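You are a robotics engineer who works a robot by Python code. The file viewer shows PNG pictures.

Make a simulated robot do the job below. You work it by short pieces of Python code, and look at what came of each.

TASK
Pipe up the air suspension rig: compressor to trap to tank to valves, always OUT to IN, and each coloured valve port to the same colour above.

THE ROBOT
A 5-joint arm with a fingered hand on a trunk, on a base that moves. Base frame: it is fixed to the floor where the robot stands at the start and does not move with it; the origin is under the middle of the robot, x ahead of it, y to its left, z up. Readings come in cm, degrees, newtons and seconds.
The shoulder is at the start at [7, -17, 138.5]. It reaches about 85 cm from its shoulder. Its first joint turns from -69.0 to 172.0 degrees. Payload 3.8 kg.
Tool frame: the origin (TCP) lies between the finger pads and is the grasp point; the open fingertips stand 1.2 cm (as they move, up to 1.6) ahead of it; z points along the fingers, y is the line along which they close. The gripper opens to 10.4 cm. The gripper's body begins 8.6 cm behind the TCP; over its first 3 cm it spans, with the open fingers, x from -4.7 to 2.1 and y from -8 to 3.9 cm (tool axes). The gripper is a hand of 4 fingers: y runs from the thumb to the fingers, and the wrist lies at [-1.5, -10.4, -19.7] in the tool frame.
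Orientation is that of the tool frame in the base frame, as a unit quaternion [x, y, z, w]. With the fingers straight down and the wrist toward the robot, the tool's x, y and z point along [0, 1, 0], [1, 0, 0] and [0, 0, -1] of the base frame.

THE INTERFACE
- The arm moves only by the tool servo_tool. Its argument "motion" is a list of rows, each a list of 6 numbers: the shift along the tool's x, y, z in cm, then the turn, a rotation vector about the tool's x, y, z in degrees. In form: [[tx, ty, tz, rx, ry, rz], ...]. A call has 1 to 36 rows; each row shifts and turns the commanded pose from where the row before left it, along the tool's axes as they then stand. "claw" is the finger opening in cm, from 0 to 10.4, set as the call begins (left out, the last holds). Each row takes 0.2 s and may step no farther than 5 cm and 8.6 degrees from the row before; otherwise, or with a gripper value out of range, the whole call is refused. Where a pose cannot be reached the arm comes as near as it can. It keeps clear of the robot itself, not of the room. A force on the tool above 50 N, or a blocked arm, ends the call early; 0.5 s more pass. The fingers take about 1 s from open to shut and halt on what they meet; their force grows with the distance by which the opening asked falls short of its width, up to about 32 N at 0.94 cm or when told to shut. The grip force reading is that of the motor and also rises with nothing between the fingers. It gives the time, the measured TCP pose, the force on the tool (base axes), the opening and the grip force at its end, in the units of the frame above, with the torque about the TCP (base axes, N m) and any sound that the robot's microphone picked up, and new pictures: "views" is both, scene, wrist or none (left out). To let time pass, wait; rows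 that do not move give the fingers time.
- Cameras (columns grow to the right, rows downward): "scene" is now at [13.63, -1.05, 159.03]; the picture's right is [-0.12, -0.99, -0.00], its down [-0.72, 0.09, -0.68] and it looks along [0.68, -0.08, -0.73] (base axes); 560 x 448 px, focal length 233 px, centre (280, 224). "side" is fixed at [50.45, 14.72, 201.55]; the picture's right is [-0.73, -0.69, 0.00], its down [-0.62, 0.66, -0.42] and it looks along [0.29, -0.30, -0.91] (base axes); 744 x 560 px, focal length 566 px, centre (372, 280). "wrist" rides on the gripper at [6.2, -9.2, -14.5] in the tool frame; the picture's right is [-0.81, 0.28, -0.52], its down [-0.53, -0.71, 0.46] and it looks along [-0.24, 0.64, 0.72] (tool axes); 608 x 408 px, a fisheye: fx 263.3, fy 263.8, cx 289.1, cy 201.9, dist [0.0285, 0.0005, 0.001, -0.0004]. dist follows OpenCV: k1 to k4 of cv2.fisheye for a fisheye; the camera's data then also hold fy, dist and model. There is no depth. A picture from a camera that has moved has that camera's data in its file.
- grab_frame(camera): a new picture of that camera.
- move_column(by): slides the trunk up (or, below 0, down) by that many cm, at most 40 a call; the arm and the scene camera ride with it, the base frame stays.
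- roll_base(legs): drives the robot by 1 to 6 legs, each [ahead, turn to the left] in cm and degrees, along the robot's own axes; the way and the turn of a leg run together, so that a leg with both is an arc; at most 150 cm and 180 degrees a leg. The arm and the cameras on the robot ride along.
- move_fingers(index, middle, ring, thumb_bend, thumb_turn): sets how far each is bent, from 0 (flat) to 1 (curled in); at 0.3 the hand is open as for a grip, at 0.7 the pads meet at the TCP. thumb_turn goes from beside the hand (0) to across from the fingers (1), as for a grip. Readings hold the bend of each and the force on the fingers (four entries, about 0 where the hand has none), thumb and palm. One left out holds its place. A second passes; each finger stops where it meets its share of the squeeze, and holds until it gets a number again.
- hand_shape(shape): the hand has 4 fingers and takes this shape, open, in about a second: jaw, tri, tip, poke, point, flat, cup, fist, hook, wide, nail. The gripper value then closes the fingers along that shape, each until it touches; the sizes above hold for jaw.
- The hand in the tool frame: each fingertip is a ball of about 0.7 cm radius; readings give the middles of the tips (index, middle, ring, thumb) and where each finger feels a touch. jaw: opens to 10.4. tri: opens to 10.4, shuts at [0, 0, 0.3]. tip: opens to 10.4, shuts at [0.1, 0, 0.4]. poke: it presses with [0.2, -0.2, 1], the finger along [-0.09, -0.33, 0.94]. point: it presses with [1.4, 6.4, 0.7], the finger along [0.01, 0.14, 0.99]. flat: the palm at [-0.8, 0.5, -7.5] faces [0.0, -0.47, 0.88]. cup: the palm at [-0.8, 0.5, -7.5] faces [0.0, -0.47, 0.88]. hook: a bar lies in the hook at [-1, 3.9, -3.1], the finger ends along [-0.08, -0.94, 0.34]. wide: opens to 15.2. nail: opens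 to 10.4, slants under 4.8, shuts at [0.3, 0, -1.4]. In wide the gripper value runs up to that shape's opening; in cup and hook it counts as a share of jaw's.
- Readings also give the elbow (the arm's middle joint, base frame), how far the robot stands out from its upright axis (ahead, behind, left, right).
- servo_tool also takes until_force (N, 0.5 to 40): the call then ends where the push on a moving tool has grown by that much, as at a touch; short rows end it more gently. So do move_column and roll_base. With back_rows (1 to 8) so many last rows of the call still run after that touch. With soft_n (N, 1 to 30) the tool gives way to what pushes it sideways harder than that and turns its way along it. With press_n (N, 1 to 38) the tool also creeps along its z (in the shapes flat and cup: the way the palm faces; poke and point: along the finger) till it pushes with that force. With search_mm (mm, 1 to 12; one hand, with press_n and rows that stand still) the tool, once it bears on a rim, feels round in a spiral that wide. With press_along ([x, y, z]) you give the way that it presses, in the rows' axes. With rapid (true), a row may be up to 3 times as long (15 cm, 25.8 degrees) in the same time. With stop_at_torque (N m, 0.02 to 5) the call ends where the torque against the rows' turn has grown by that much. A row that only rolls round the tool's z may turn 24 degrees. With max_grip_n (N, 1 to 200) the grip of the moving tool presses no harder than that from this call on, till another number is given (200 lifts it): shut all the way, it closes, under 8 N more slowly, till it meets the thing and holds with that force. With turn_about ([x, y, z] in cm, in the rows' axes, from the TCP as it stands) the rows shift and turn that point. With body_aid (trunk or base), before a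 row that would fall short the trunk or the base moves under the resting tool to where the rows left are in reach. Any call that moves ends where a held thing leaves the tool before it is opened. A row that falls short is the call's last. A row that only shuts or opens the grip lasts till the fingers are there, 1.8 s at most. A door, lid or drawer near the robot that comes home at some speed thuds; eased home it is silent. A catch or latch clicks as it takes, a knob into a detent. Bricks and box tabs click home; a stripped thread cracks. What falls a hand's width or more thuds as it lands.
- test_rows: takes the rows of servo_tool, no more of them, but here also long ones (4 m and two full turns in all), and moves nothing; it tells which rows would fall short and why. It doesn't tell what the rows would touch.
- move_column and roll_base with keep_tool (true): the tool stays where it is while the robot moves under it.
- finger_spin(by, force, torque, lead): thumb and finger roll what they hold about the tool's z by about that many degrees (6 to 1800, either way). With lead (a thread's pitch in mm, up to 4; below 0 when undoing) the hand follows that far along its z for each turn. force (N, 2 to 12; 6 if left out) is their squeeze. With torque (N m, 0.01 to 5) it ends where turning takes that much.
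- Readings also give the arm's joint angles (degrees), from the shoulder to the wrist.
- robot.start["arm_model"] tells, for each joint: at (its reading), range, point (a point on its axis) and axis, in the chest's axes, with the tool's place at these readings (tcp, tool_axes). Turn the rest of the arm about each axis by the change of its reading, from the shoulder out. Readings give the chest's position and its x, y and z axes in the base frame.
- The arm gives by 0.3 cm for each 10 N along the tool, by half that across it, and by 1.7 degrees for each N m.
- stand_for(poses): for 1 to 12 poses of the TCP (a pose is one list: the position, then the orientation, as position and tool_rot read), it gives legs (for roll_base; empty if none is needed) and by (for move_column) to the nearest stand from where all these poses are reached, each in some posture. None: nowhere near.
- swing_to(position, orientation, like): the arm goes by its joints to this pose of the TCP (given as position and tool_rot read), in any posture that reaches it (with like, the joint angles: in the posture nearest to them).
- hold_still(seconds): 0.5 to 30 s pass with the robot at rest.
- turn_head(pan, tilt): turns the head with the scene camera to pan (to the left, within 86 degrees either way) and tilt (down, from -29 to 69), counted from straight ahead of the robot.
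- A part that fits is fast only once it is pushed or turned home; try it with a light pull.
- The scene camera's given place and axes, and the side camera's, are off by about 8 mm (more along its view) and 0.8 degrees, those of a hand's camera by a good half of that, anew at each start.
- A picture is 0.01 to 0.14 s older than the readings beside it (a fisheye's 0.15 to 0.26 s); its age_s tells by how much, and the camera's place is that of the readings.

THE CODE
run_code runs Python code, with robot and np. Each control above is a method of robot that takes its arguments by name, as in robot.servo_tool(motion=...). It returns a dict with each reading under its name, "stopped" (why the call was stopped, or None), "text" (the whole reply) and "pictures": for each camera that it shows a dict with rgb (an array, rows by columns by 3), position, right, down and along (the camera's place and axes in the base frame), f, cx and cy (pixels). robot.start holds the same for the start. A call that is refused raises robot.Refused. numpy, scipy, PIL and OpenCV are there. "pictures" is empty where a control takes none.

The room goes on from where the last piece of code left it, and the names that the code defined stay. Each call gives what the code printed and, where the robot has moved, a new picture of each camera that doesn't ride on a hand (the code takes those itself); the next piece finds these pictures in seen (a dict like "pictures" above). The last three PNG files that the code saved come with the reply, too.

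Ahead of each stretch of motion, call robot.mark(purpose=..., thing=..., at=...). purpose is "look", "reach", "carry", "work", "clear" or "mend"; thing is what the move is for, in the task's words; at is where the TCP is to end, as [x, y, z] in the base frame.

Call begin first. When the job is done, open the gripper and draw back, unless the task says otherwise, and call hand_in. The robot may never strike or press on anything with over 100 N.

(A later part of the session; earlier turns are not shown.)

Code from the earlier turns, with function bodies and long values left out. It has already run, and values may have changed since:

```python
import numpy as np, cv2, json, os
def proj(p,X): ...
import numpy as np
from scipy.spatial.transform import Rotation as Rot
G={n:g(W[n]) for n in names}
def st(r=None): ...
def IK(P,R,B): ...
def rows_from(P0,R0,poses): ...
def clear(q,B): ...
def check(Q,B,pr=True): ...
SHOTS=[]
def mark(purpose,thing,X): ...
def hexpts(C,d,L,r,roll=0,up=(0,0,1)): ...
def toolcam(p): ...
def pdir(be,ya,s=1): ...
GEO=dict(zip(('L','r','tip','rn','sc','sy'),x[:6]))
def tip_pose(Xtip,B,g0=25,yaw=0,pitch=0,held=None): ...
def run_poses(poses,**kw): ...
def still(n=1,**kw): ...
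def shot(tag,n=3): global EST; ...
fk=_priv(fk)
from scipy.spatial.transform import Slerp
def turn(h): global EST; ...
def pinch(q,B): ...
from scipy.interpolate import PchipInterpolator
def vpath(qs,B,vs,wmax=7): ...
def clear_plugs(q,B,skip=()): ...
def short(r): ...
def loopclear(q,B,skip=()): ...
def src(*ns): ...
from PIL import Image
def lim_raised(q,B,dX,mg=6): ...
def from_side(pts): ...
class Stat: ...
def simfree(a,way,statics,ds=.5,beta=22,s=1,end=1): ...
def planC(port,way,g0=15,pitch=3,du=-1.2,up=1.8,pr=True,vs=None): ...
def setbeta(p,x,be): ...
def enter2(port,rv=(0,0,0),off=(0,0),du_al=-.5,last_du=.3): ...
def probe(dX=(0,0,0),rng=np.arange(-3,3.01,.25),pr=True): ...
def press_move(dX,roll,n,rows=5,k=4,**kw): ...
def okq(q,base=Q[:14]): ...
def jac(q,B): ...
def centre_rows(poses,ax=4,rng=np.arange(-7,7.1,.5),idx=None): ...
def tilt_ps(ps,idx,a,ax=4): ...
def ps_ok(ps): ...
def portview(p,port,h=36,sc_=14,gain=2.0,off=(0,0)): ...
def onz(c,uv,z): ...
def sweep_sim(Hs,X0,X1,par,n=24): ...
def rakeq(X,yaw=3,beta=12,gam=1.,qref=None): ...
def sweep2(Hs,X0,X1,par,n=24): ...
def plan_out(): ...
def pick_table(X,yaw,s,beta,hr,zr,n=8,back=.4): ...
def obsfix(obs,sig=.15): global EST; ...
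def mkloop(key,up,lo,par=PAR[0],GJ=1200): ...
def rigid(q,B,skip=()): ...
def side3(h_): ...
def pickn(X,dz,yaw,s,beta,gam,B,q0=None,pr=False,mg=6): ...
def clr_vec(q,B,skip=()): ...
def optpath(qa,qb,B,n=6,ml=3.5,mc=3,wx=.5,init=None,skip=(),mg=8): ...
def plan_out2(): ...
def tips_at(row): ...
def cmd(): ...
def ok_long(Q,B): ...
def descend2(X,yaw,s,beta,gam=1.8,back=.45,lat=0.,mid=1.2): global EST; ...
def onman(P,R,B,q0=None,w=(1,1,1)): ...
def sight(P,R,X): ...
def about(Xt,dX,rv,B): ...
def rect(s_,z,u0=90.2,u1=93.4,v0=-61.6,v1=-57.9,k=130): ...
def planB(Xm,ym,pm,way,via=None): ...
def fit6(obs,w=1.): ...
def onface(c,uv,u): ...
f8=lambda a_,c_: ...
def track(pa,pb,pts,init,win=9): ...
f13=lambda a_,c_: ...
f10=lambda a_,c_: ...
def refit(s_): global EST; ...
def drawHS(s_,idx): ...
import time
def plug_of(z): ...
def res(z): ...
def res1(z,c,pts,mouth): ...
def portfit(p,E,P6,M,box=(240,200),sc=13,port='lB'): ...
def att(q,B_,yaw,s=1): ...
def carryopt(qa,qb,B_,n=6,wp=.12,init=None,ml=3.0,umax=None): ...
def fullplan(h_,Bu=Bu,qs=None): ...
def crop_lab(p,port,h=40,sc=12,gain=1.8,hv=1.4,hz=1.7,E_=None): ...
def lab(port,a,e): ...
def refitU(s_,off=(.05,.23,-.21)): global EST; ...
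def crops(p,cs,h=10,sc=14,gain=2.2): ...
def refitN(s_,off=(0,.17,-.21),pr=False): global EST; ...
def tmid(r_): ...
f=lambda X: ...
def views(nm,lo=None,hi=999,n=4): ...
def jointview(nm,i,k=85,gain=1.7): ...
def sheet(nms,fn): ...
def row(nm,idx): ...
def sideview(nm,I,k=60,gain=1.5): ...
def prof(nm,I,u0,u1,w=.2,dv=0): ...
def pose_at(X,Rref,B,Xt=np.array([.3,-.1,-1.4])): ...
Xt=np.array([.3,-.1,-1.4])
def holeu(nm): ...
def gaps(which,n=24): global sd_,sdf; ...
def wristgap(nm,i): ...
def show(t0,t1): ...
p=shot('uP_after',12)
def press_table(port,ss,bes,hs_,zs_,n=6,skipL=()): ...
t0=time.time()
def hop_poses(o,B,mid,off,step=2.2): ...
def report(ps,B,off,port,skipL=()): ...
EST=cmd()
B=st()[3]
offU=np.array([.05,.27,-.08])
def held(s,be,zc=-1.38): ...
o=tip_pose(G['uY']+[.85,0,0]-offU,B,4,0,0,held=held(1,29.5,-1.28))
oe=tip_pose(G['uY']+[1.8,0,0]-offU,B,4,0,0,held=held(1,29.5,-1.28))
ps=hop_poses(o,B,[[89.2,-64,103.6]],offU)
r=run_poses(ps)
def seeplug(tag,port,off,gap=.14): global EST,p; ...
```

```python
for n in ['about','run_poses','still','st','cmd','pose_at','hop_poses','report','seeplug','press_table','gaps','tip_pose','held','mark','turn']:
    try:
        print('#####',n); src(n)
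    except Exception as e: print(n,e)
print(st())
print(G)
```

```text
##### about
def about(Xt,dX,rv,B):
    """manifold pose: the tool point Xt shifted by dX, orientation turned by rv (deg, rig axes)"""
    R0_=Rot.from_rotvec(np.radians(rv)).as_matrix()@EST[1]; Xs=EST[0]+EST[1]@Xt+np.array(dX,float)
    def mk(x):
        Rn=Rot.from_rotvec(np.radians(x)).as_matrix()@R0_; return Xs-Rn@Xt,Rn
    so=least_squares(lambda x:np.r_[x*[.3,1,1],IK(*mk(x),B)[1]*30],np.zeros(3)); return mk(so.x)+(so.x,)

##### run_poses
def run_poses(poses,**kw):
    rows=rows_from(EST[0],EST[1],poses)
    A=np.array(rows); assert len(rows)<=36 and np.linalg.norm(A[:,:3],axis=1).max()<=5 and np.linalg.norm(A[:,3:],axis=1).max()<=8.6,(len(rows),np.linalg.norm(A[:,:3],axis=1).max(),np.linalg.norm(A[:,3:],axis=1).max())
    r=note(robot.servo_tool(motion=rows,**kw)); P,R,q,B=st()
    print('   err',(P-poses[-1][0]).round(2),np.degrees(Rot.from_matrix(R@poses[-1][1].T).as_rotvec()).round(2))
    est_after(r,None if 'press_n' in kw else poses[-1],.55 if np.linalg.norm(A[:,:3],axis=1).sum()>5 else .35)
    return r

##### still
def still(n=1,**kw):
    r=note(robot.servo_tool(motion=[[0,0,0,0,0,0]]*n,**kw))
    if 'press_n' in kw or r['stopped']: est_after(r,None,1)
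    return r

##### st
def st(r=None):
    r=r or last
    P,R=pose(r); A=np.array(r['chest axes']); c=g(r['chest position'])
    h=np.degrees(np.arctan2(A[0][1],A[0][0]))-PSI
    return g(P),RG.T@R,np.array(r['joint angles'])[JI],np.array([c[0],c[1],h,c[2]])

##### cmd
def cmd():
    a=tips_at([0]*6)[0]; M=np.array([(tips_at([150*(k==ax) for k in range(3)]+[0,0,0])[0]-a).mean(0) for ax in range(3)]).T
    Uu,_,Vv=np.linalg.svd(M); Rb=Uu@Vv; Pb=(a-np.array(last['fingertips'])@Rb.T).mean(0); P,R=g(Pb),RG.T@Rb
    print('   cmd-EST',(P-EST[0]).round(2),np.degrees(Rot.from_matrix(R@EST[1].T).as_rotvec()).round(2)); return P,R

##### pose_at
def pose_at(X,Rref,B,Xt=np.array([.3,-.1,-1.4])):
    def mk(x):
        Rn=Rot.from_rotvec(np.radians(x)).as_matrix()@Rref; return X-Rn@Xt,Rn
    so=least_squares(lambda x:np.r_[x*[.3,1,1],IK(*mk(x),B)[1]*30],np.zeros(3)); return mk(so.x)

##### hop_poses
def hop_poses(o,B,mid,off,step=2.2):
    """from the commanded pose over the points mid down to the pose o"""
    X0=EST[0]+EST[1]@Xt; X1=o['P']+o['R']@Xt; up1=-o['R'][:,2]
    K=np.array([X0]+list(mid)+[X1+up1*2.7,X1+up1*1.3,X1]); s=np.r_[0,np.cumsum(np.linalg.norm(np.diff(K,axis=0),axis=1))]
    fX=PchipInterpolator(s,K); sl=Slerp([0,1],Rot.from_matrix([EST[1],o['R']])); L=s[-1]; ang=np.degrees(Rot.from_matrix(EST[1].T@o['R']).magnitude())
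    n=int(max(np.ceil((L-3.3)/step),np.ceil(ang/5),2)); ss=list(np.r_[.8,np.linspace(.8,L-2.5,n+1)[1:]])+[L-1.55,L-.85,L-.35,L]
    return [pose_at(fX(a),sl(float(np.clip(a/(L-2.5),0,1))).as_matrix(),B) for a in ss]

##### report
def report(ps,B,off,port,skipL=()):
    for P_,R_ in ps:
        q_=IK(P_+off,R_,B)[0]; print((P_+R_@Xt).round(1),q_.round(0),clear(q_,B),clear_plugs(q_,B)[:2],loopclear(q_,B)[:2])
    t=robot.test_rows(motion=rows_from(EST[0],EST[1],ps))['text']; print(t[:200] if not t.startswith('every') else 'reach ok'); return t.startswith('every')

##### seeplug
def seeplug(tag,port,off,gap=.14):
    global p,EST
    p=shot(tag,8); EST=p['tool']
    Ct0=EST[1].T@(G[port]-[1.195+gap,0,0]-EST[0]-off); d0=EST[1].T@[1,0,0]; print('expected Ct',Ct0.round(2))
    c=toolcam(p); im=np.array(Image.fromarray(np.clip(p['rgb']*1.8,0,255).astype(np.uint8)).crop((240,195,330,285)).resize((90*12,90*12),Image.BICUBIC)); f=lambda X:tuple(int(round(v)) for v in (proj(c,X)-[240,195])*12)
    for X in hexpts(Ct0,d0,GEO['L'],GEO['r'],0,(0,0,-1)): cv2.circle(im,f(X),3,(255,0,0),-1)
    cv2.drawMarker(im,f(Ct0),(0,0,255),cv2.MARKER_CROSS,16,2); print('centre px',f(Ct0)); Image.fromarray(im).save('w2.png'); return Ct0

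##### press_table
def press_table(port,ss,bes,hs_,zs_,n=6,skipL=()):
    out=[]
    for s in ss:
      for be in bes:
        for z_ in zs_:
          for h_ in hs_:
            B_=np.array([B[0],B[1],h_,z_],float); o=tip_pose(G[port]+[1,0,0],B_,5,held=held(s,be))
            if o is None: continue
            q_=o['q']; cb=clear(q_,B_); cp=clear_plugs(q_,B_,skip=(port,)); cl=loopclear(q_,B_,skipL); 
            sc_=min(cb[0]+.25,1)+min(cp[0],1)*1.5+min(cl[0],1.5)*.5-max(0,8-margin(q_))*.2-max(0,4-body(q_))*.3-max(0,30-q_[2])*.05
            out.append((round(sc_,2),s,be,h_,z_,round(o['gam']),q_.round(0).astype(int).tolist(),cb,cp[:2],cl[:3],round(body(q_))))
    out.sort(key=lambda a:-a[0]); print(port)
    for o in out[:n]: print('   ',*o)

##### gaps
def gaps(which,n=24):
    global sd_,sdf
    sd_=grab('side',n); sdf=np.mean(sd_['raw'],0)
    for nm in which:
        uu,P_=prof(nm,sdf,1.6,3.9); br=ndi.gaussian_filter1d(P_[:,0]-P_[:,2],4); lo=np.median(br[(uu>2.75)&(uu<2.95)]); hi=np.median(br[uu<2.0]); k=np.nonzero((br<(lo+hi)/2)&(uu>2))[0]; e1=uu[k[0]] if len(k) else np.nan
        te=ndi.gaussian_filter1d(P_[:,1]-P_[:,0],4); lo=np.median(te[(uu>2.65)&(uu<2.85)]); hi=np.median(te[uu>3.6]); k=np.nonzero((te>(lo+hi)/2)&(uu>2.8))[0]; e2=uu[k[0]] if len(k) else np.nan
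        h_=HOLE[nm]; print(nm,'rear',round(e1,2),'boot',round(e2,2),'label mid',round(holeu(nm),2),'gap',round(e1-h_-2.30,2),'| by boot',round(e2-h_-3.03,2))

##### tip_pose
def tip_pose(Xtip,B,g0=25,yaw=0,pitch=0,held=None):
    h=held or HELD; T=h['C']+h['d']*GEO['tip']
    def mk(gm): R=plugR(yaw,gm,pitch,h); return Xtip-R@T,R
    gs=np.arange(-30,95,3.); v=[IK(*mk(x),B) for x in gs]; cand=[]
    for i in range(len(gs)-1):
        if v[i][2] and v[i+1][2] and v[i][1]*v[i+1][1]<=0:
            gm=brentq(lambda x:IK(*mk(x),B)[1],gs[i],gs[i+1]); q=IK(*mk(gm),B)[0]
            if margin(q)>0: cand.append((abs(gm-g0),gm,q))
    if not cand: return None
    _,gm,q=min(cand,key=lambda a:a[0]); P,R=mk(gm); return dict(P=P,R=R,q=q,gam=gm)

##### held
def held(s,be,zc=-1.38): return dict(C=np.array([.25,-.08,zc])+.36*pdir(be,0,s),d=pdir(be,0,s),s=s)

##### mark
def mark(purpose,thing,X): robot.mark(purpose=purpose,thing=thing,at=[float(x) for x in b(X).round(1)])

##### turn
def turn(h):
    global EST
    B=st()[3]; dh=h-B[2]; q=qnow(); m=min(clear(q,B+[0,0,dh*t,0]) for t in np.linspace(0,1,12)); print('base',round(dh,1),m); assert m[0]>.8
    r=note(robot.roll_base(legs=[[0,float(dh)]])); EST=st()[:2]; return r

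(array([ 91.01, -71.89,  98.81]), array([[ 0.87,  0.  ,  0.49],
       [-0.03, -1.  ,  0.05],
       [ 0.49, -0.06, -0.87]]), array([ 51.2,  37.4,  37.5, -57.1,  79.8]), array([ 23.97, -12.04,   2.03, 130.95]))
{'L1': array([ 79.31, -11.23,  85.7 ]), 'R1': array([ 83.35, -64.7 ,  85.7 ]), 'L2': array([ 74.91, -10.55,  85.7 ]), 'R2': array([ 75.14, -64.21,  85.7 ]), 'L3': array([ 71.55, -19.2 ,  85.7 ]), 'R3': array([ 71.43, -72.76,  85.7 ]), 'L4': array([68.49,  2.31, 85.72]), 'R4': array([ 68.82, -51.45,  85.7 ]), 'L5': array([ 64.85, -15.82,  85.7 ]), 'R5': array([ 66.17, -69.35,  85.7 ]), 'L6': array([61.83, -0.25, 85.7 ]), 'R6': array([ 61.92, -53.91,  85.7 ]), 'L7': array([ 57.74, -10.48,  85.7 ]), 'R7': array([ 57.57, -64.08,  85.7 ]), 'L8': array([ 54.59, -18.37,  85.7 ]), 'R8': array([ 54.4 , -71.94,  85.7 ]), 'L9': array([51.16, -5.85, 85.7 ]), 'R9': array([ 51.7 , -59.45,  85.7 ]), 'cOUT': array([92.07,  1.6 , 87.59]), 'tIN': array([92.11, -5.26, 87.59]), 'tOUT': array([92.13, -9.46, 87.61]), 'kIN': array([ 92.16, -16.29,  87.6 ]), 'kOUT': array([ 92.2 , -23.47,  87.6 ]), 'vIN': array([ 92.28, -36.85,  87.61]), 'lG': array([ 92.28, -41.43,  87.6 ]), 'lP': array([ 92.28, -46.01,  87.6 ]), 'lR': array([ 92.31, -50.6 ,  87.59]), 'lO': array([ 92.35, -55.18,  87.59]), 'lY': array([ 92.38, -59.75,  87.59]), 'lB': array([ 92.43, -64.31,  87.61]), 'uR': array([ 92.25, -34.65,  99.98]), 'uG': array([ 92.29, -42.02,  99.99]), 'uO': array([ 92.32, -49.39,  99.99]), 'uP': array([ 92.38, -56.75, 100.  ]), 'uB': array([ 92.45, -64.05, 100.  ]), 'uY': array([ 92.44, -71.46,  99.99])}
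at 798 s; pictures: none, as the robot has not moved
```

```python
print(offU, Xt, EST[0].round(2))
E0=(EST[0].copy(),EST[1].copy())
seeplug('uYb','uY',offU)
print(EST[0].round(2), cmd()[0].round(2))
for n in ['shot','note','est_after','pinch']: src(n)
```

```text
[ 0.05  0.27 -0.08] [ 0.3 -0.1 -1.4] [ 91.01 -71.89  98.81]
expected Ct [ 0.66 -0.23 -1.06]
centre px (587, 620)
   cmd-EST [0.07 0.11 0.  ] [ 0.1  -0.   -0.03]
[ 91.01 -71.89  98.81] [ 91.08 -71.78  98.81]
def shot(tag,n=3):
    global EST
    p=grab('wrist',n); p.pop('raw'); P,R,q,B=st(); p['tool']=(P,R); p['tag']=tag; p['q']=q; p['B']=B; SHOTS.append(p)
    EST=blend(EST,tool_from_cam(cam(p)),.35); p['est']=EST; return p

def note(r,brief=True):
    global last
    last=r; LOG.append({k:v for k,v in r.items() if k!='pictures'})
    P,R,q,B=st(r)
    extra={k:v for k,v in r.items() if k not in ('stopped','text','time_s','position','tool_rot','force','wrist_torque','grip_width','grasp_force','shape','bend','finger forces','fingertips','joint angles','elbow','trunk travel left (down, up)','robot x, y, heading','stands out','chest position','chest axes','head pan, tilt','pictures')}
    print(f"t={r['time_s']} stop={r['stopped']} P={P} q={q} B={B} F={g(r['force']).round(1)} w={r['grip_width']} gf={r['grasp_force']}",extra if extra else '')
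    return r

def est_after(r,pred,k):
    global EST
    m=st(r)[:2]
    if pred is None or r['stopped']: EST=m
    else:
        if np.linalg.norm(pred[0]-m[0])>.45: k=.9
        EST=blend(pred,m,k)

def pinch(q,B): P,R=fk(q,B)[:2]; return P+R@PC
at 798 s; pictures: scene, side, w2.png
```

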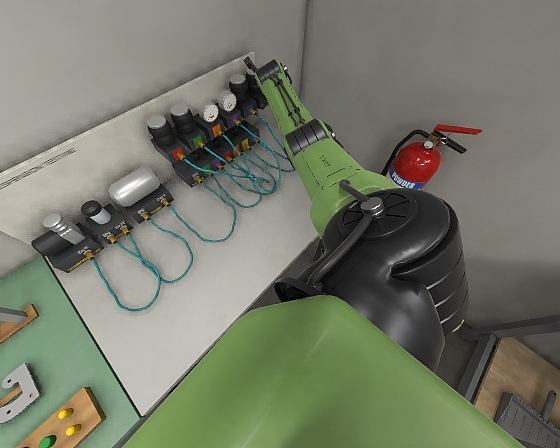

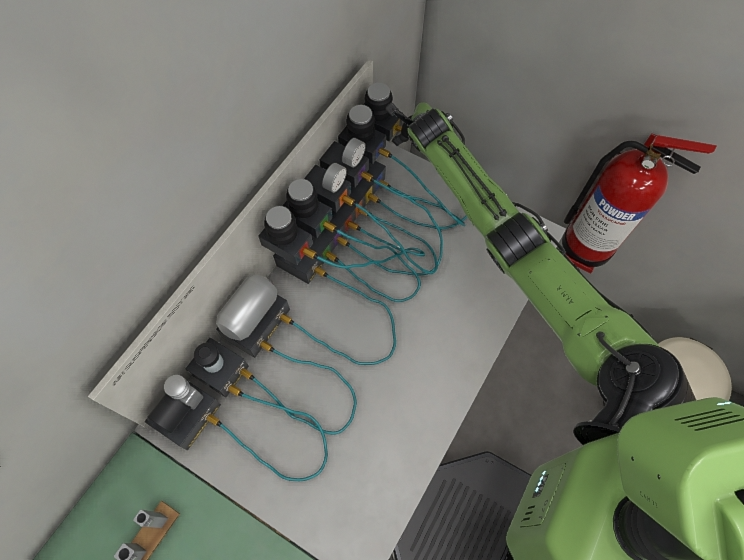

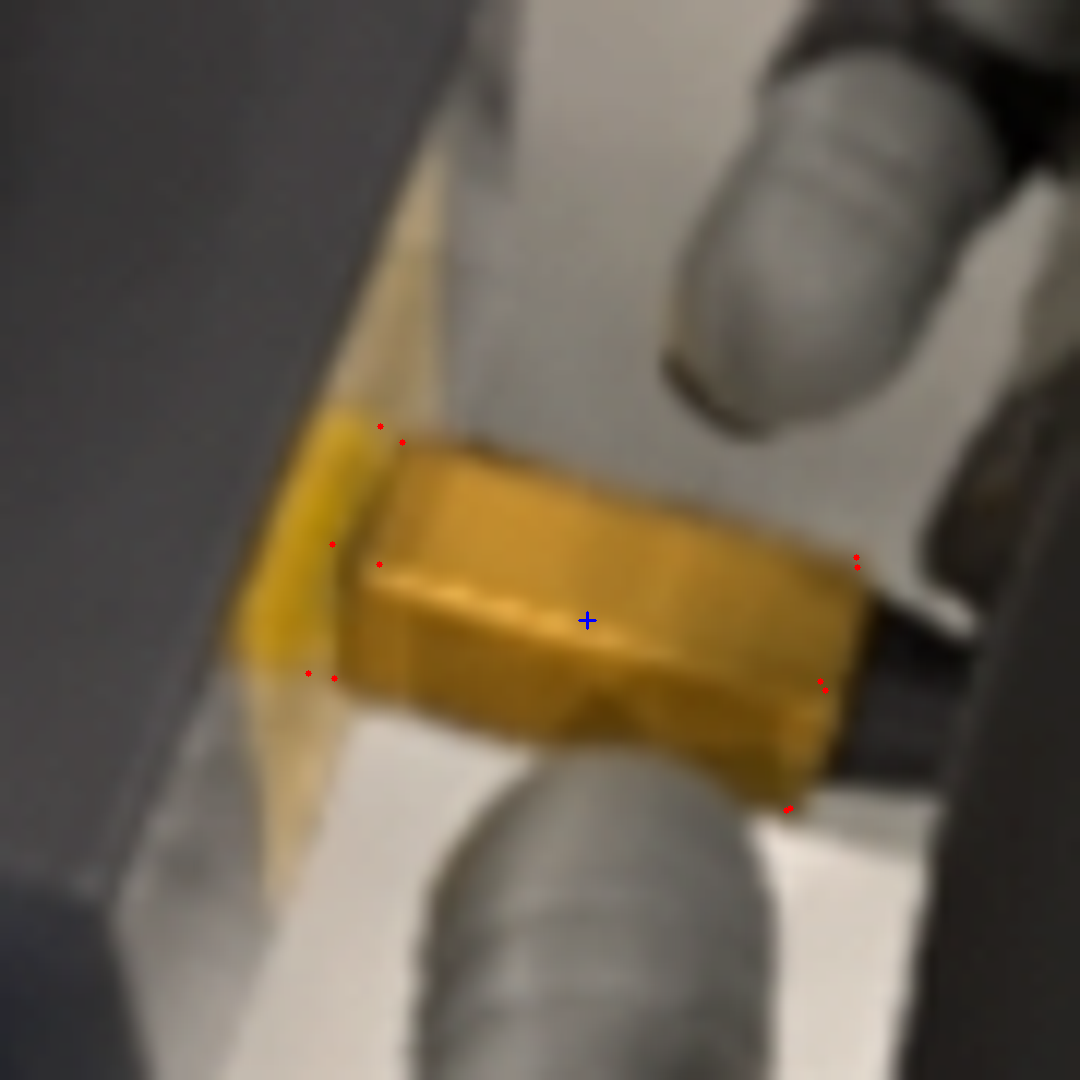

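```python
EST=cmd(); B=st()[3]; Bu=B.copy()
mark('work','upper yellow plug',G['uY']+[-1.3,-.3,-1.2])
pa=about(Xt,[.05,.14,-.11],[0,0,0],B)[:2]
r=run_poses([pa]*6,claw=0,max_grip_n=200)
print(r['finger forces'])
```

```text
cmd-EST [0.07 0.11 0.  ] [ 0.1  -0.   -0.03]
t=800.0 stop=None P=[ 91.04 -71.69  98.69] q=[ 51.2  37.2  37.4 -57.   79.9] B=[ 23.89 -12.03   2.02 130.97] F=[-2.   1.  -0.3] w=0.66 gf=32.0 {'mean force': [-0.54, -0.61, 0.05], 'touch': [[0.38, 0.57, -1.28], None, None, [0.47, -0.82, -1.08]], "joints allow a turn about the tool's z of": [0.0, 0.0]}
   err [-0.09 -0.06 -0.01] [-0.02 -0.01  0.08]
[26.7, 0.1, 0.0, 0.1, 27.3, 0.0]
at 800 s; pictures: scene, side
```

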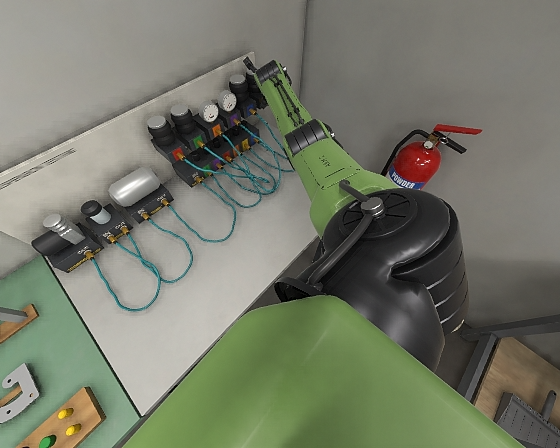

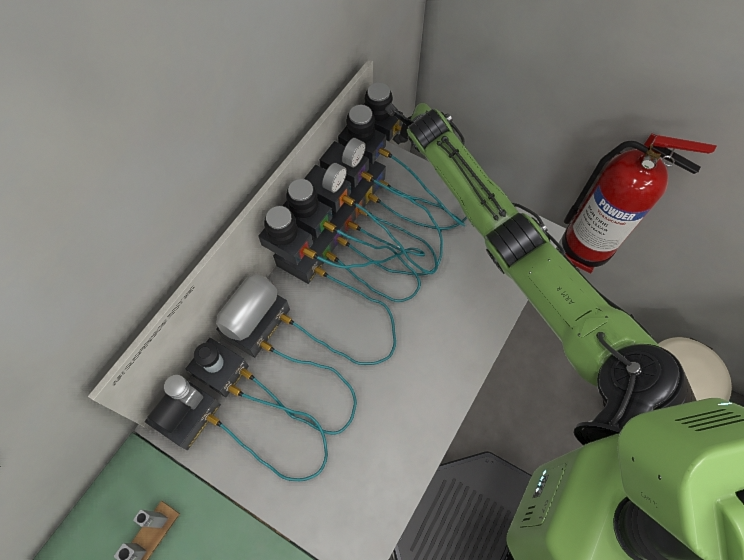

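```python
EST=cmd(); B=Bu.copy(); Ein=(EST[0].copy(),EST[1].copy())
shot('uYpre',8); EST=Ein
ps=[about(Xt,[.88*f,.16*f,.13*f],[0,0,0],B)[:2] for f in (.25,.5,.7,.85,1)]; ps+=ps[-1:]*2
t=robot.test_rows(motion=rows_from(EST[0],EST[1],ps))['text']; print(t[:150])
assert t.startswith('every')
r=run_poses(ps); print(r['text'][-300:])
shot('uYpush',8)
def crop2(ps_,fn='w2.png',box=(240,195,330,285),k=7):
    ims=[Image.fromarray(np.clip(p['rgb']*1.8,0,255).astype(np.uint8)).crop(box).resize(((box[2]-box[0])*k,(box[3]-box[1])*k),Image.BICUBIC) for p in ps_]
    Image.fromarray(np.hstack([np.array(i) for i in ims])).save(fn)
crop2(SHOTS[-2:])
```

```text
cmd-EST [0.11 0.02 0.03] [ 0.02  0.01 -0.03]
every row is in reach
fingertips at the last pose, as now bent (base frame): [[104.6, -52.3, 100.2], [101.4, -51.8, 103.2], [99.5, -52.0, 103.0], [104
t=801.6 stop=None P=[ 91.5  -71.57  98.82] q=[ 55.9  36.7  30.  -54.4  78.4] B=[ 23.6  -12.08   1.99 130.92] F=[-18.3   0.5  -0.3] w=0.65 gf=32.1 {'mean force': [-17.19, -3.64, 0.27], 'touch': [[0.08, 0.58, -1.12], None, None, [0.31, -0.8, -1.15]], "joints allow a turn about the tool's z of": [0.0, 0.0]}
   err [-0.59 -0.16 -0.04] [-0.07  0.11 -0.31]
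's z of: [0.0, 0.0]
trunk travel left (down, up): [-76.2, 17.8]
robot x, y, heading: [25.82, -7.13, 13.7]
stands out: [66.0, 27.2, 30.9, 67.7]
chest position: [25.57, -7.0, 130.92]
chest axes: [[0.9712, 0.2384, 0.0032], [-0.2384, 0.9712, 0.0004], [-0.003, -0.0011, 1.0]]
head pan, tilt: [-48.1, 59.9]
at 802 s; pictures: scene, side, w2.png
```

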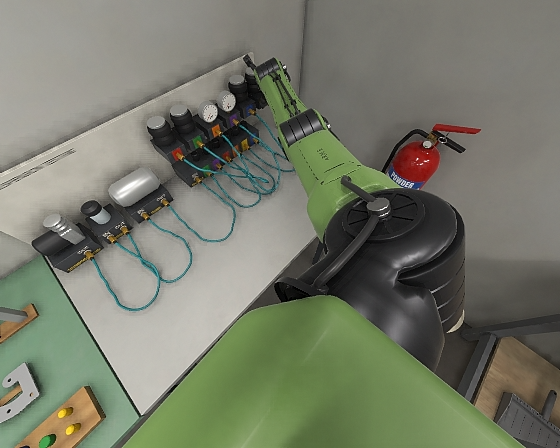

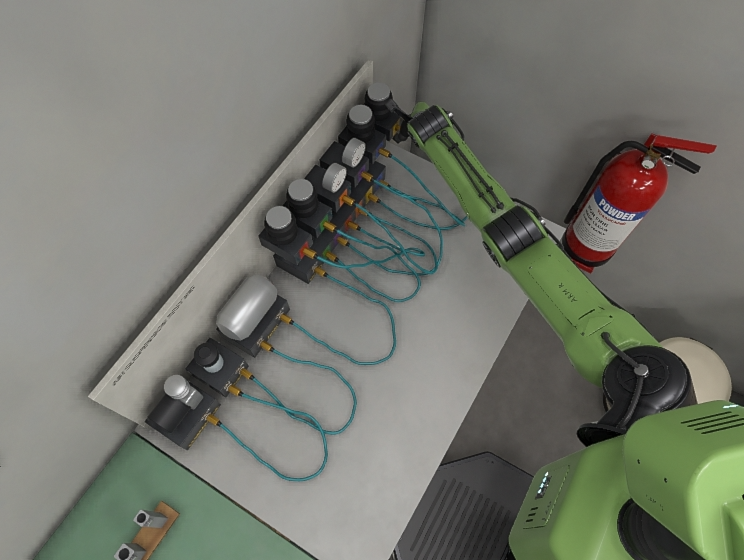

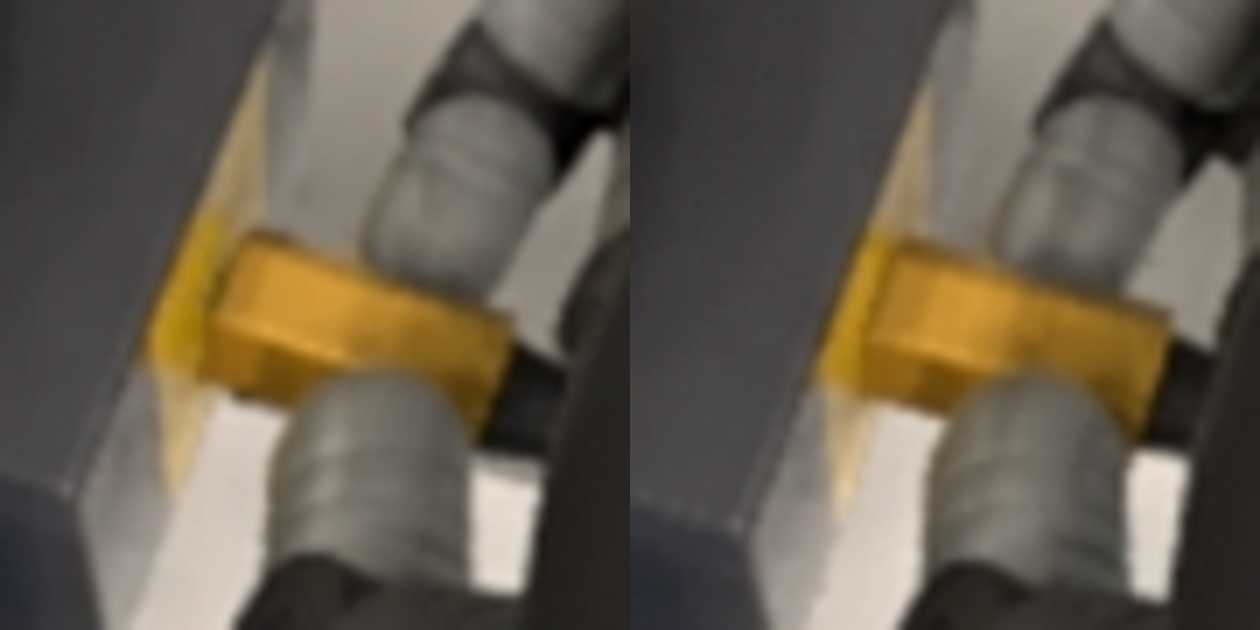

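```python
EST=ps[-1]; B=Bu.copy()
pe=[about(Xt,[-.74*f,-.2*f,-.10*f],[0,0,0],B)[:2] for f in (.35,.7,1)]; pe+=pe[-1:]*2
t=robot.test_rows(motion=rows_from(EST[0],EST[1],pe))['text']; print(t[:100]); assert t.startswith('every')
r=run_poses(pe)
shot('uYease',8); crop2(SHOTS[-2:])
press_table('uG',[1],[22,26],[8,14,20,26],[130.9],n=6)
press_table('uR',[1],[22,26],[14,20,26,32],[130.9],n=6)
```

```text
every row is in reach
fingertips at the last pose, as now bent (base frame): [[103.8, -52.6, 100.0],
t=802.6 stop=None P=[ 91.51 -71.65  98.78] q=[ 52.5  37.1  35.4 -56.4  79.7] B=[ 24.01 -12.05   2.1  130.96] F=[-2.4  0.1  0.3] w=0.62 gf=31.7 {'mean force': [-3.4, -1.02, 0.24], 'touch': [[0.31, 0.64, -1.22], None, None, [0.36, -0.69, -1.14]], "joints allow a turn about the tool's z of": [0.0, 0.0]}
   err [0.16 0.   0.02] [ 0.11 -0.09 -0.21]
uG
    2.6 1 22 26 130.9 -3 [16, 46, 93, -105, 111] (0.7, 2, 11) (1.99, 'uR') (0.3, 'G', 50) 54
    2.55 1 22 20 130.9 5 [24, 38, 90, -103, 105] (0.7, 2, 11) (1.37, 'uO') (0.2, 'G', 50) 48
    2.48 1 26 20 130.9 5 [22, 39, 92, -101, 109] (0.73, 2, 11) (1.36, 'uO') (-0.0, 'G', 50) 48
    2.48 1 26 26 130.9 -3 [13, 47, 95, -102, 115] (0.73, 2, 11) (1.97, 'uO') (0.0, 'G', 50) 55
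    2.43 1 22 14 130.9 12 [31, 31, 86, -102, 101] (0.7, 2, 11) (0.92, 'uO') (0.2, 'G', 50) 43
    2.33 1 26 14 130.9 12 [29, 31, 89, -100, 104] (0.73, 2, 11) (0.93, 'uO') (-0.1, 'G', 50) 42
uR
    2.44 1 26 26 130.9 7 [19, 39, 98, -108, 116] (0.77, 2, 11) (1.27, 'uG') (0.1, 'R', 50) 48
    2.32 1 26 20 130.9 14 [25, 31, 95, -106, 111] (0.77, 2, 11) (0.85, 'uG') (0.1, 'R', 50) 41
    2.17 1 22 20 130.9 13 [28, 31, 92, -108, 108] (0.74, 2, 11) (0.86, 'uG') (0.3, 'R', 5) 42
    2.11 1 26 32 130.9 -2 [11, 46, 100, -109, 121] (0.77, 2, 11) (1.89, 'uG') (0.2, 'R', 5) 55
    2.06 1 22 14 130.9 20 [33, 23, 88, -106, 104] (0.74, 2, 11) (0.61, 'uG') (0.3, 'R', 5) 37
    2.03 1 22 26 130.9 6 [22, 38, 95, -110, 112] (0.74, 2, 11) (1.3, 'uG') (0.3, 'R', 5) 47
at 803 s; pictures: scene, side, w2.png
```

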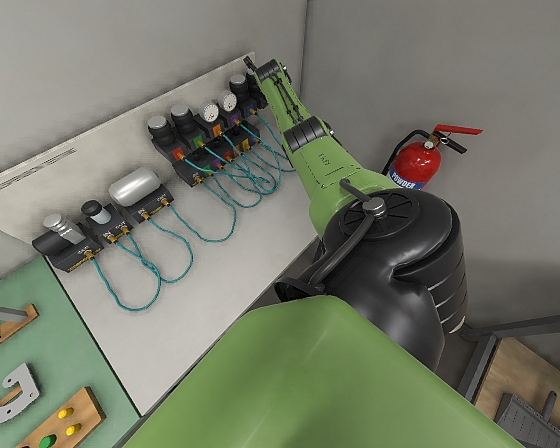

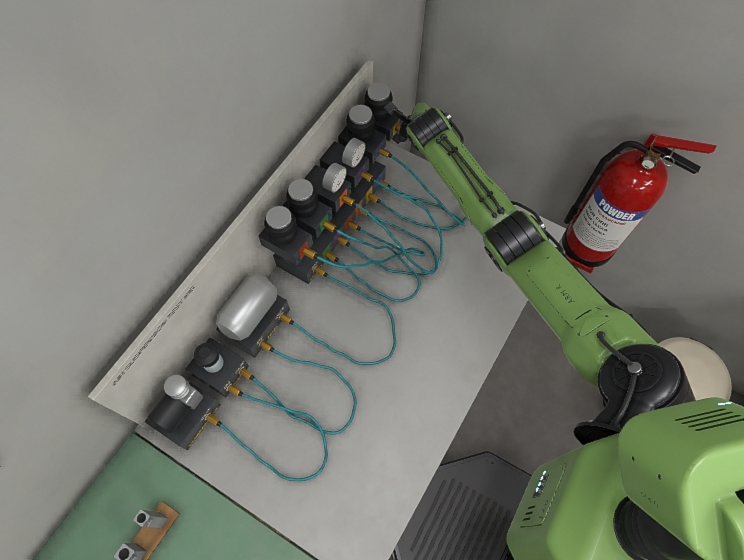

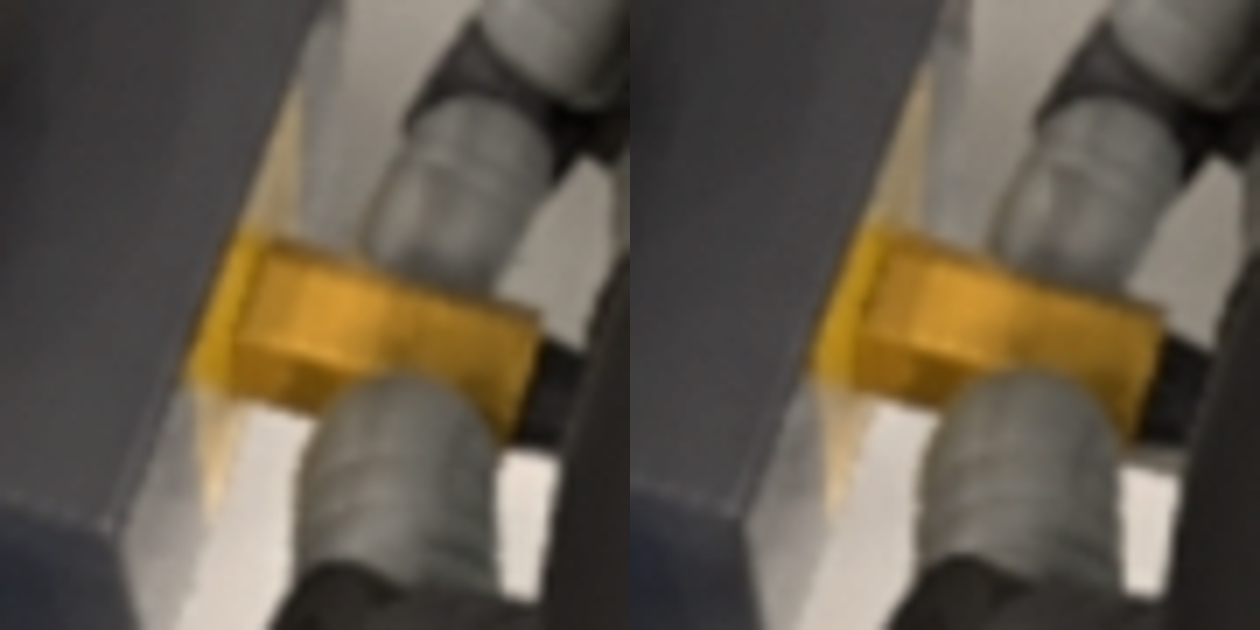

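```python
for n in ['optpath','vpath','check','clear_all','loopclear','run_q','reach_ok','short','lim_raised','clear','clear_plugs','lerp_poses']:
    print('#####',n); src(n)
press_table('uG',[1],[22,26],[2,8],[130.9],n=6)
```

```text
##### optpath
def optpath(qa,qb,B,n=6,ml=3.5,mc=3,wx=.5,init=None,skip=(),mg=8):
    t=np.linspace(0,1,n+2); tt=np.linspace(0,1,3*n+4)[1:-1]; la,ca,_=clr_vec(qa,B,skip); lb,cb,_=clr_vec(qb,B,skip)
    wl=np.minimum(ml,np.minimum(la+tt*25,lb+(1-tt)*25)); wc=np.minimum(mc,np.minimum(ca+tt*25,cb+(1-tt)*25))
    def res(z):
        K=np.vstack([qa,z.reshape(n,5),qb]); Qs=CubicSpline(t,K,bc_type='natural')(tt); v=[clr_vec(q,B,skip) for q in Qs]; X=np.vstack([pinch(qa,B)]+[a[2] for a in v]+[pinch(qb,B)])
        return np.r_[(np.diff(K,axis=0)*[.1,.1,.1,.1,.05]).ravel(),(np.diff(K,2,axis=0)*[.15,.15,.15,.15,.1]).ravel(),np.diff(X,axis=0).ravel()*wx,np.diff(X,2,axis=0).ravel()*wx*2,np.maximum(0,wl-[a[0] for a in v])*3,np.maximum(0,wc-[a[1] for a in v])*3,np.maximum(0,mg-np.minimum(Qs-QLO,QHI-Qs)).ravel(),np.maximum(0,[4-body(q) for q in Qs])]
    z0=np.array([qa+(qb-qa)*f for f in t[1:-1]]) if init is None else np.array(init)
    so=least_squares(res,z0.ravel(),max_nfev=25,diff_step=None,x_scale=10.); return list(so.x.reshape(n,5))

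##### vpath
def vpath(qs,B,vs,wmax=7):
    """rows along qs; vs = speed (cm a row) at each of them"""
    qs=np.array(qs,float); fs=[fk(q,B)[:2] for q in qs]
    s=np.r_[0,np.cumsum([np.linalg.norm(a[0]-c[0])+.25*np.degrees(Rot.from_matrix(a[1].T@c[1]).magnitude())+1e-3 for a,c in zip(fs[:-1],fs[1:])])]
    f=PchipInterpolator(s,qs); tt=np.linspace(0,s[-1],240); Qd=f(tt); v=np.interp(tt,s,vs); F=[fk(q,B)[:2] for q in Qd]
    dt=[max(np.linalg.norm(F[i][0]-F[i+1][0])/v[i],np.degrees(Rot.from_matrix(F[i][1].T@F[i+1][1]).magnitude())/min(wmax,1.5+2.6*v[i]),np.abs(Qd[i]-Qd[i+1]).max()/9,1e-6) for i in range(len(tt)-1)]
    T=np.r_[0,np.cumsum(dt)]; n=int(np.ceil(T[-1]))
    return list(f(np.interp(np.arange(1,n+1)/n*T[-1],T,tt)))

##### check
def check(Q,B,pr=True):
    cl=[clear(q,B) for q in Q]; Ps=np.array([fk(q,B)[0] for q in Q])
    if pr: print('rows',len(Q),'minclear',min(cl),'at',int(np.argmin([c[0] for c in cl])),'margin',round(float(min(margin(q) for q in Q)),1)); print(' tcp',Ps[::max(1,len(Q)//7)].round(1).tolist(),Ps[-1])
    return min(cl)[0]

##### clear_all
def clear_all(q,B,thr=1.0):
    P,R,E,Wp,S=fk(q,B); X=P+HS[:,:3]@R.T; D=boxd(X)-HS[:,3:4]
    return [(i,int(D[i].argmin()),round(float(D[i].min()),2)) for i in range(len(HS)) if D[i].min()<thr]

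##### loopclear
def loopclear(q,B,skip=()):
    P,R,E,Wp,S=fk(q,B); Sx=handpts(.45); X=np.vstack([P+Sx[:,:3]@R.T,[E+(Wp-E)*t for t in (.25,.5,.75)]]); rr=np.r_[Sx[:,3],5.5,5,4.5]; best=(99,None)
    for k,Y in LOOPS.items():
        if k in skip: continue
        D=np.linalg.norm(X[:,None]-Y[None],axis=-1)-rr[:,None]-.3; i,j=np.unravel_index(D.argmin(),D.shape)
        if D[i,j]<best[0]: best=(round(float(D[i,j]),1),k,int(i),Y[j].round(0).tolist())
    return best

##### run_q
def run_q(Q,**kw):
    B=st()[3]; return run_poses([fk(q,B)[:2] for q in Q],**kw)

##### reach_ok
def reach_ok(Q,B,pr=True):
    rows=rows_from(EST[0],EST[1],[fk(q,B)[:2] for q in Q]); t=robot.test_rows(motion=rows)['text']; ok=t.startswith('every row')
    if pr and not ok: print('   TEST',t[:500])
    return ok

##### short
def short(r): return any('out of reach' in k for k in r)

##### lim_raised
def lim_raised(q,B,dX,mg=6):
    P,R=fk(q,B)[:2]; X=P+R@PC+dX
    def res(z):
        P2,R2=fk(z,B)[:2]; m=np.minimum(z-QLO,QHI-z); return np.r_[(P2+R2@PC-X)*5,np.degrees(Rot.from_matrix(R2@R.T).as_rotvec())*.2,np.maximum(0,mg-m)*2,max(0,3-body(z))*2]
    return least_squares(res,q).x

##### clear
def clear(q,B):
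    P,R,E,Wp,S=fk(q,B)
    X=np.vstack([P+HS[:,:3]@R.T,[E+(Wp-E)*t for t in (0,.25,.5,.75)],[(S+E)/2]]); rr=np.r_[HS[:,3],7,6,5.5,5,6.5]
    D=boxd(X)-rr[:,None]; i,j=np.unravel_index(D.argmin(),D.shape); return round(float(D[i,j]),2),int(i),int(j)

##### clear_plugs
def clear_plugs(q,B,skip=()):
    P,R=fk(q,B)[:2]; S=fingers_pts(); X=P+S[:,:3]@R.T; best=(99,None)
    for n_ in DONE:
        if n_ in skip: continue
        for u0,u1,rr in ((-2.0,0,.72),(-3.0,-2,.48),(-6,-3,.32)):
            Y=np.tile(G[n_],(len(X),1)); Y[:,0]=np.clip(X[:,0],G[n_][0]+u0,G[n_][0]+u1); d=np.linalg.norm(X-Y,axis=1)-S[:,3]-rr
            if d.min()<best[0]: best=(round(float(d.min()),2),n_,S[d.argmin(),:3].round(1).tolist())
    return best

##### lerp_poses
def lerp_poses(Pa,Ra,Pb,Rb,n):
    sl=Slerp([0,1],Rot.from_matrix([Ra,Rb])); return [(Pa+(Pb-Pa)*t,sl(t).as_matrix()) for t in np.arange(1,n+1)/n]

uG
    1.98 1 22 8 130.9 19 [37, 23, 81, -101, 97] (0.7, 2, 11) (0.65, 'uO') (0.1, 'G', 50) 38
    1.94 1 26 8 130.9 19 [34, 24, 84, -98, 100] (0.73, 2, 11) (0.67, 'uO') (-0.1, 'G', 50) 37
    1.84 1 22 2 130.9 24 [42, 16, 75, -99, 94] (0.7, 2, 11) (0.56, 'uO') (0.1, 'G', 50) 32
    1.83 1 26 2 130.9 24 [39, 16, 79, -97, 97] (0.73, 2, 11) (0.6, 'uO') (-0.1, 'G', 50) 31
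at 803 s; pictures: none, as the robot has not moved
```

```python
B=st()[3]; EST=cmd()
B2=B.copy(); B2[2]=22.
oG=tip_pose(G['uG']+[.85,0,0]-offU,B2,5,0,0,held=held(1,23,-1.2))
XG=oG['P']+oG['R']@Xt; print(oG['q'].round(1),oG['gam'],XG.round(2))
Pp,Rp=pose_at(XG-oG['R'][:,2]*6.0,oG['R'],B2); qpre=IK(Pp,Rp,B2)[0]; print(qpre.round(1))
for h_ in np.linspace(B[2],22,7):
    Bh=B.copy(); Bh[2]=h_; print(round(h_,1),pinch(qpre,Bh).round(1),clear(qpre,Bh),loopclear(qpre,Bh)[:2])
X0=EST[0]+EST[1]@Xt
up=[pose_at(X0-EST[1][:,2]*d,EST[1],B) for d in (.8,2,3.4)]
qu=IK(*up[-1],B)[0]; print(qu.round(1),clear(qu,B))
K=optpath(qu,qpre,B,n=4)
Q=vpath([qu]+K+[qpre],B,[2.2,3.5,4,4,3.5,1.5]); check(Q,B)
print([loopclear(q,B)[:2] for q in Q])
psA=up+[fk(q,B)[:2] for q in Q]
print(robot.test_rows(motion=rows_from(EST[0],EST[1],psA))['text'][:200])
```

```text
cmd-EST [-0.13  0.01 -0.02] [-0.06  0.01  0.11]
[  20.5   41.4   92.3 -103.6  108.3] 2.186398963247725 [ 90.51 -42.28 100.27]
[  20.8   45.2  102.  -113.8  106.3]
2.1 [ 73.8 -62.6 105.8] (16.61, 9, 13) (7.3, 'B')
5.4 [ 76.7 -59.6 105.8] (13.98, 9, 13) (6.8, 'B')
8.7 [ 79.3 -56.5 105.8] (11.54, 9, 13) (6.5, 'P')
12.0 [ 81.8 -53.2 105.8] (9.28, 9, 13) (5.9, 'O')
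15.4 [ 84.1 -49.8 105.8] (7.22, 9, 13) (5.4, 'O')
18.7 [ 86.2 -46.2 105.8] (5.68, 2, 13) (5.3, 'O')
22.0 [ 88.  -42.6 105.8] (3.65, 2, 13) (5.1, 'G')
[ 44.8  39.7  51.9 -65.1  81.8] (2.66, 2, 11)
rows 8 minclear (4.4, 9, 11) at 0 margin 1.2
 tcp [[88.4, -71.7, 103.2], [86.7, -70.8, 103.8], [84.7, -69.5, 103.9], [82.4, -67.8, 104.0], [79.8, -66.0, 104.0], [77.5, -64.4, 104.2], [75.6, -63.4, 104.3], [74.2, -62.7, 104.4]] [ 74.18 -62.73 104.39]
[(3.9, 'Y'), (4.5, 'Y'), (5.0, 'Y'), (5.3, 'B'), (5.7, 'B'), (6.3, 'B'), (6.8, 'B'), (7.3, 'B')]
every row is in reach
fingertips at the last pose, as now bent (base frame): [[85.1, -47.1, 105.8], [82.6, -45.4, 109.4], [80.8, -44.9, 109.4], [85.3, -44.9, 105.8]]
at 803 s; pictures: scene, side
```

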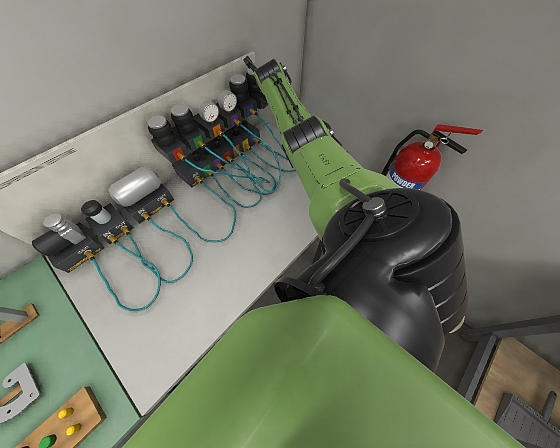

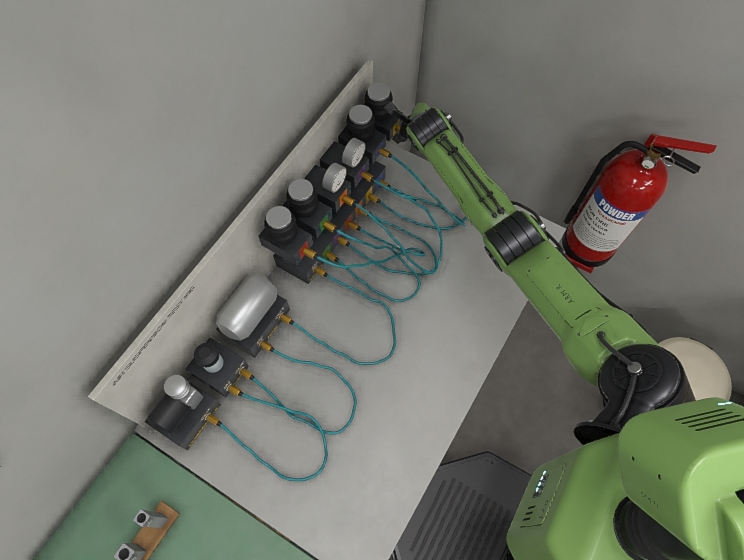

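```python
qpre=lim_raised(oG['q'],B2,-oG['R'][:,2]*5.5,mg=7); print(qpre.round(1),pinch(qpre,B2).round(1),clear(qpre,B2))
K=optpath(qu,qpre,B,n=4); Q=vpath([qu]+K+[qpre],B,[2.2,3.5,4,4,3.5,1.5]); assert check(Q,B)>2
print(min(loopclear(q,B)[0] for q in Q))
mark('clear','upper yellow plug',fk(qpre,B)[0])
still(1,claw=2.3)
B=st()[3]
psA=up+[fk(q,B)[:2] for q in Q]
t=robot.test_rows(motion=rows_from(EST[0],EST[1],psA))['text']; assert t.startswith('every'),t
r=run_poses(psA)
assert not r['stopped']
mark('reach','upper green plug',oG['P'])
turn(22.)
```

```text
[  15.9   46.7  105.1 -108.1  110.9] [ 88.3 -42.6 105.4] (3.35, 2, 13)
rows 7 minclear (4.69, 9, 11) at 0 margin 6.9
 tcp [[88.0, -71.6, 103.2], [85.9, -70.6, 103.8], [83.6, -69.2, 103.8], [81.0, -67.4, 103.9], [78.3, -65.5, 103.9], [76.0, -63.9, 103.9], [74.5, -62.8, 103.9]] [ 74.51 -62.85 103.95]
3.9
t=804.1 stop=None P=[ 91.38 -71.65  98.74] q=[ 52.3  37.1  35.9 -56.7  79.8] B=[ 24.04 -12.     2.04 130.96] F=[-0.4 -0.2  0.1] w=2.39 gf=0.0 {'mean force': [-0.48, -0.51, -0.15], "joints allow a turn about the tool's z of": [0.0, 0.0]}
t=807.3 stop=None P=[ 74.59 -62.96 104.04] q=[  16.2   46.6  104.9 -107.9  110.8] B=[ 24.05 -12.01   2.03 130.96] F=[ 0.1 -0.2  0.7] w=2.34 gf=0.0 {"joints allow a turn about the tool's z of": [10.0, -10.0]}
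   err [ 0.1  -0.11  0.09] [ 0.06 -0.3  -0.07]
base 20.0 (3.25, 2, 13)
t=808.9 stop=None P=[ 88.86 -42.52 104.05] q=[  16.3   46.6  105.  -108.2  110.7] B=[ 24.03 -12.06  22.09 130.96] F=[-0.2  0.6  1. ] w=2.31 gf=0.2
at 809 s; pictures: scene, side
```

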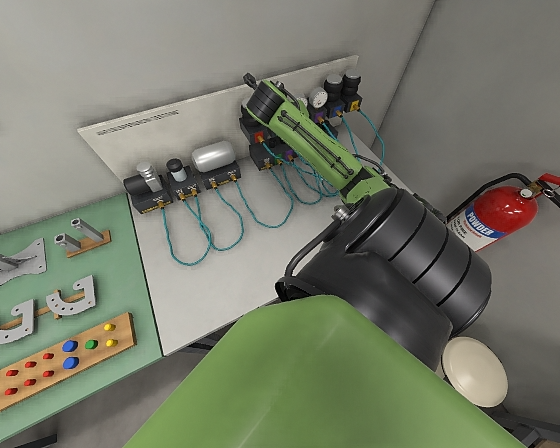

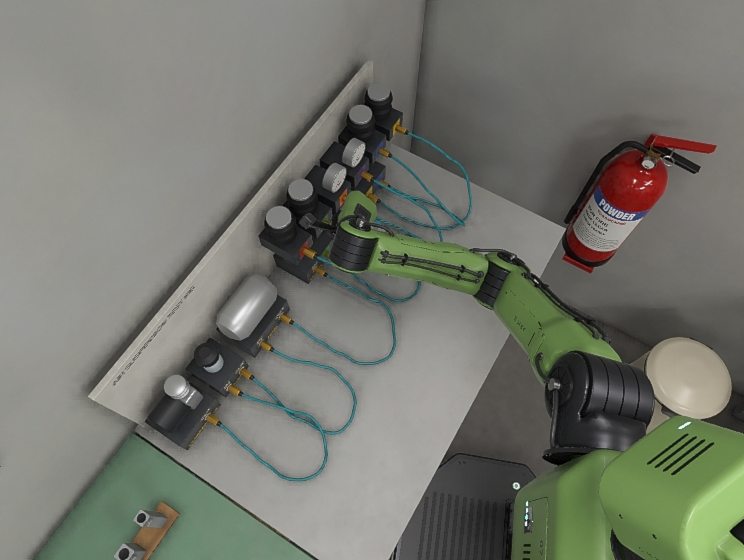

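```python
def seeplug2(tag,port,off,gap=.12,w=40,k=12,take=True):
    global p,EST
    if take: p=shot(tag,8)
    EST=p['tool']
    Ct0=EST[1].T@(G[port]-[1.195+gap,0,0]-EST[0]-off); d0=EST[1].T@[1,0,0]; print('expected Ct',Ct0.round(2))
    c=toolcam(p); c0=np.round(proj(c,Ct0)).astype(int)-w
    im=np.array(Image.fromarray(np.clip(p['rgb']*1.6,0,255).astype(np.uint8)).crop((c0[0],c0[1],c0[0]+2*w,c0[1]+2*w)).resize((2*w*k,2*w*k),Image.BICUBIC)); f=lambda X:tuple(int(round(v)) for v in (proj(c,X)-c0)*k)
    for X in hexpts(Ct0,d0,GEO['L'],GEO['r'],0,(0,0,-1)): cv2.circle(im,f(X),3,(255,0,0),-1)
    cv2.drawMarker(im,f(Ct0),(0,0,255),cv2.MARKER_CROSS,16,2)
    print('centre px',f(Ct0),'px per cm of +u,+v,+z:',[(np.array(f(Ct0+EST[1].T@e*.5))-f(Ct0))*2 for e in np.eye(3)])
    Image.fromarray(im).save('w2.png'); return Ct0
seeplug2('uGpre','uG',offU)
gaps(['uY','uB','uP','uO'])
```

```text
expected Ct [-0.05 -0.33  4.48]
centre px (482, 474) px per cm of +u,+v,+z: [array([-146,  -52]), array([-60, 132]), array([ -2, -72])]
uY rear 2.45 boot 3.11 label mid 0.01 gap 0.07 | by boot -0.0
uB rear 2.48 boot 3.2 label mid 0.01 gap 0.1 | by boot 0.09
uP rear 2.46 boot 3.2 label mid 0.01 gap 0.11 | by boot 0.12
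uO rear 2.0 boot 2.8 label mid -0.03 gap -0.33 | by boot -0.26
at 809 s; pictures: w2.png
```

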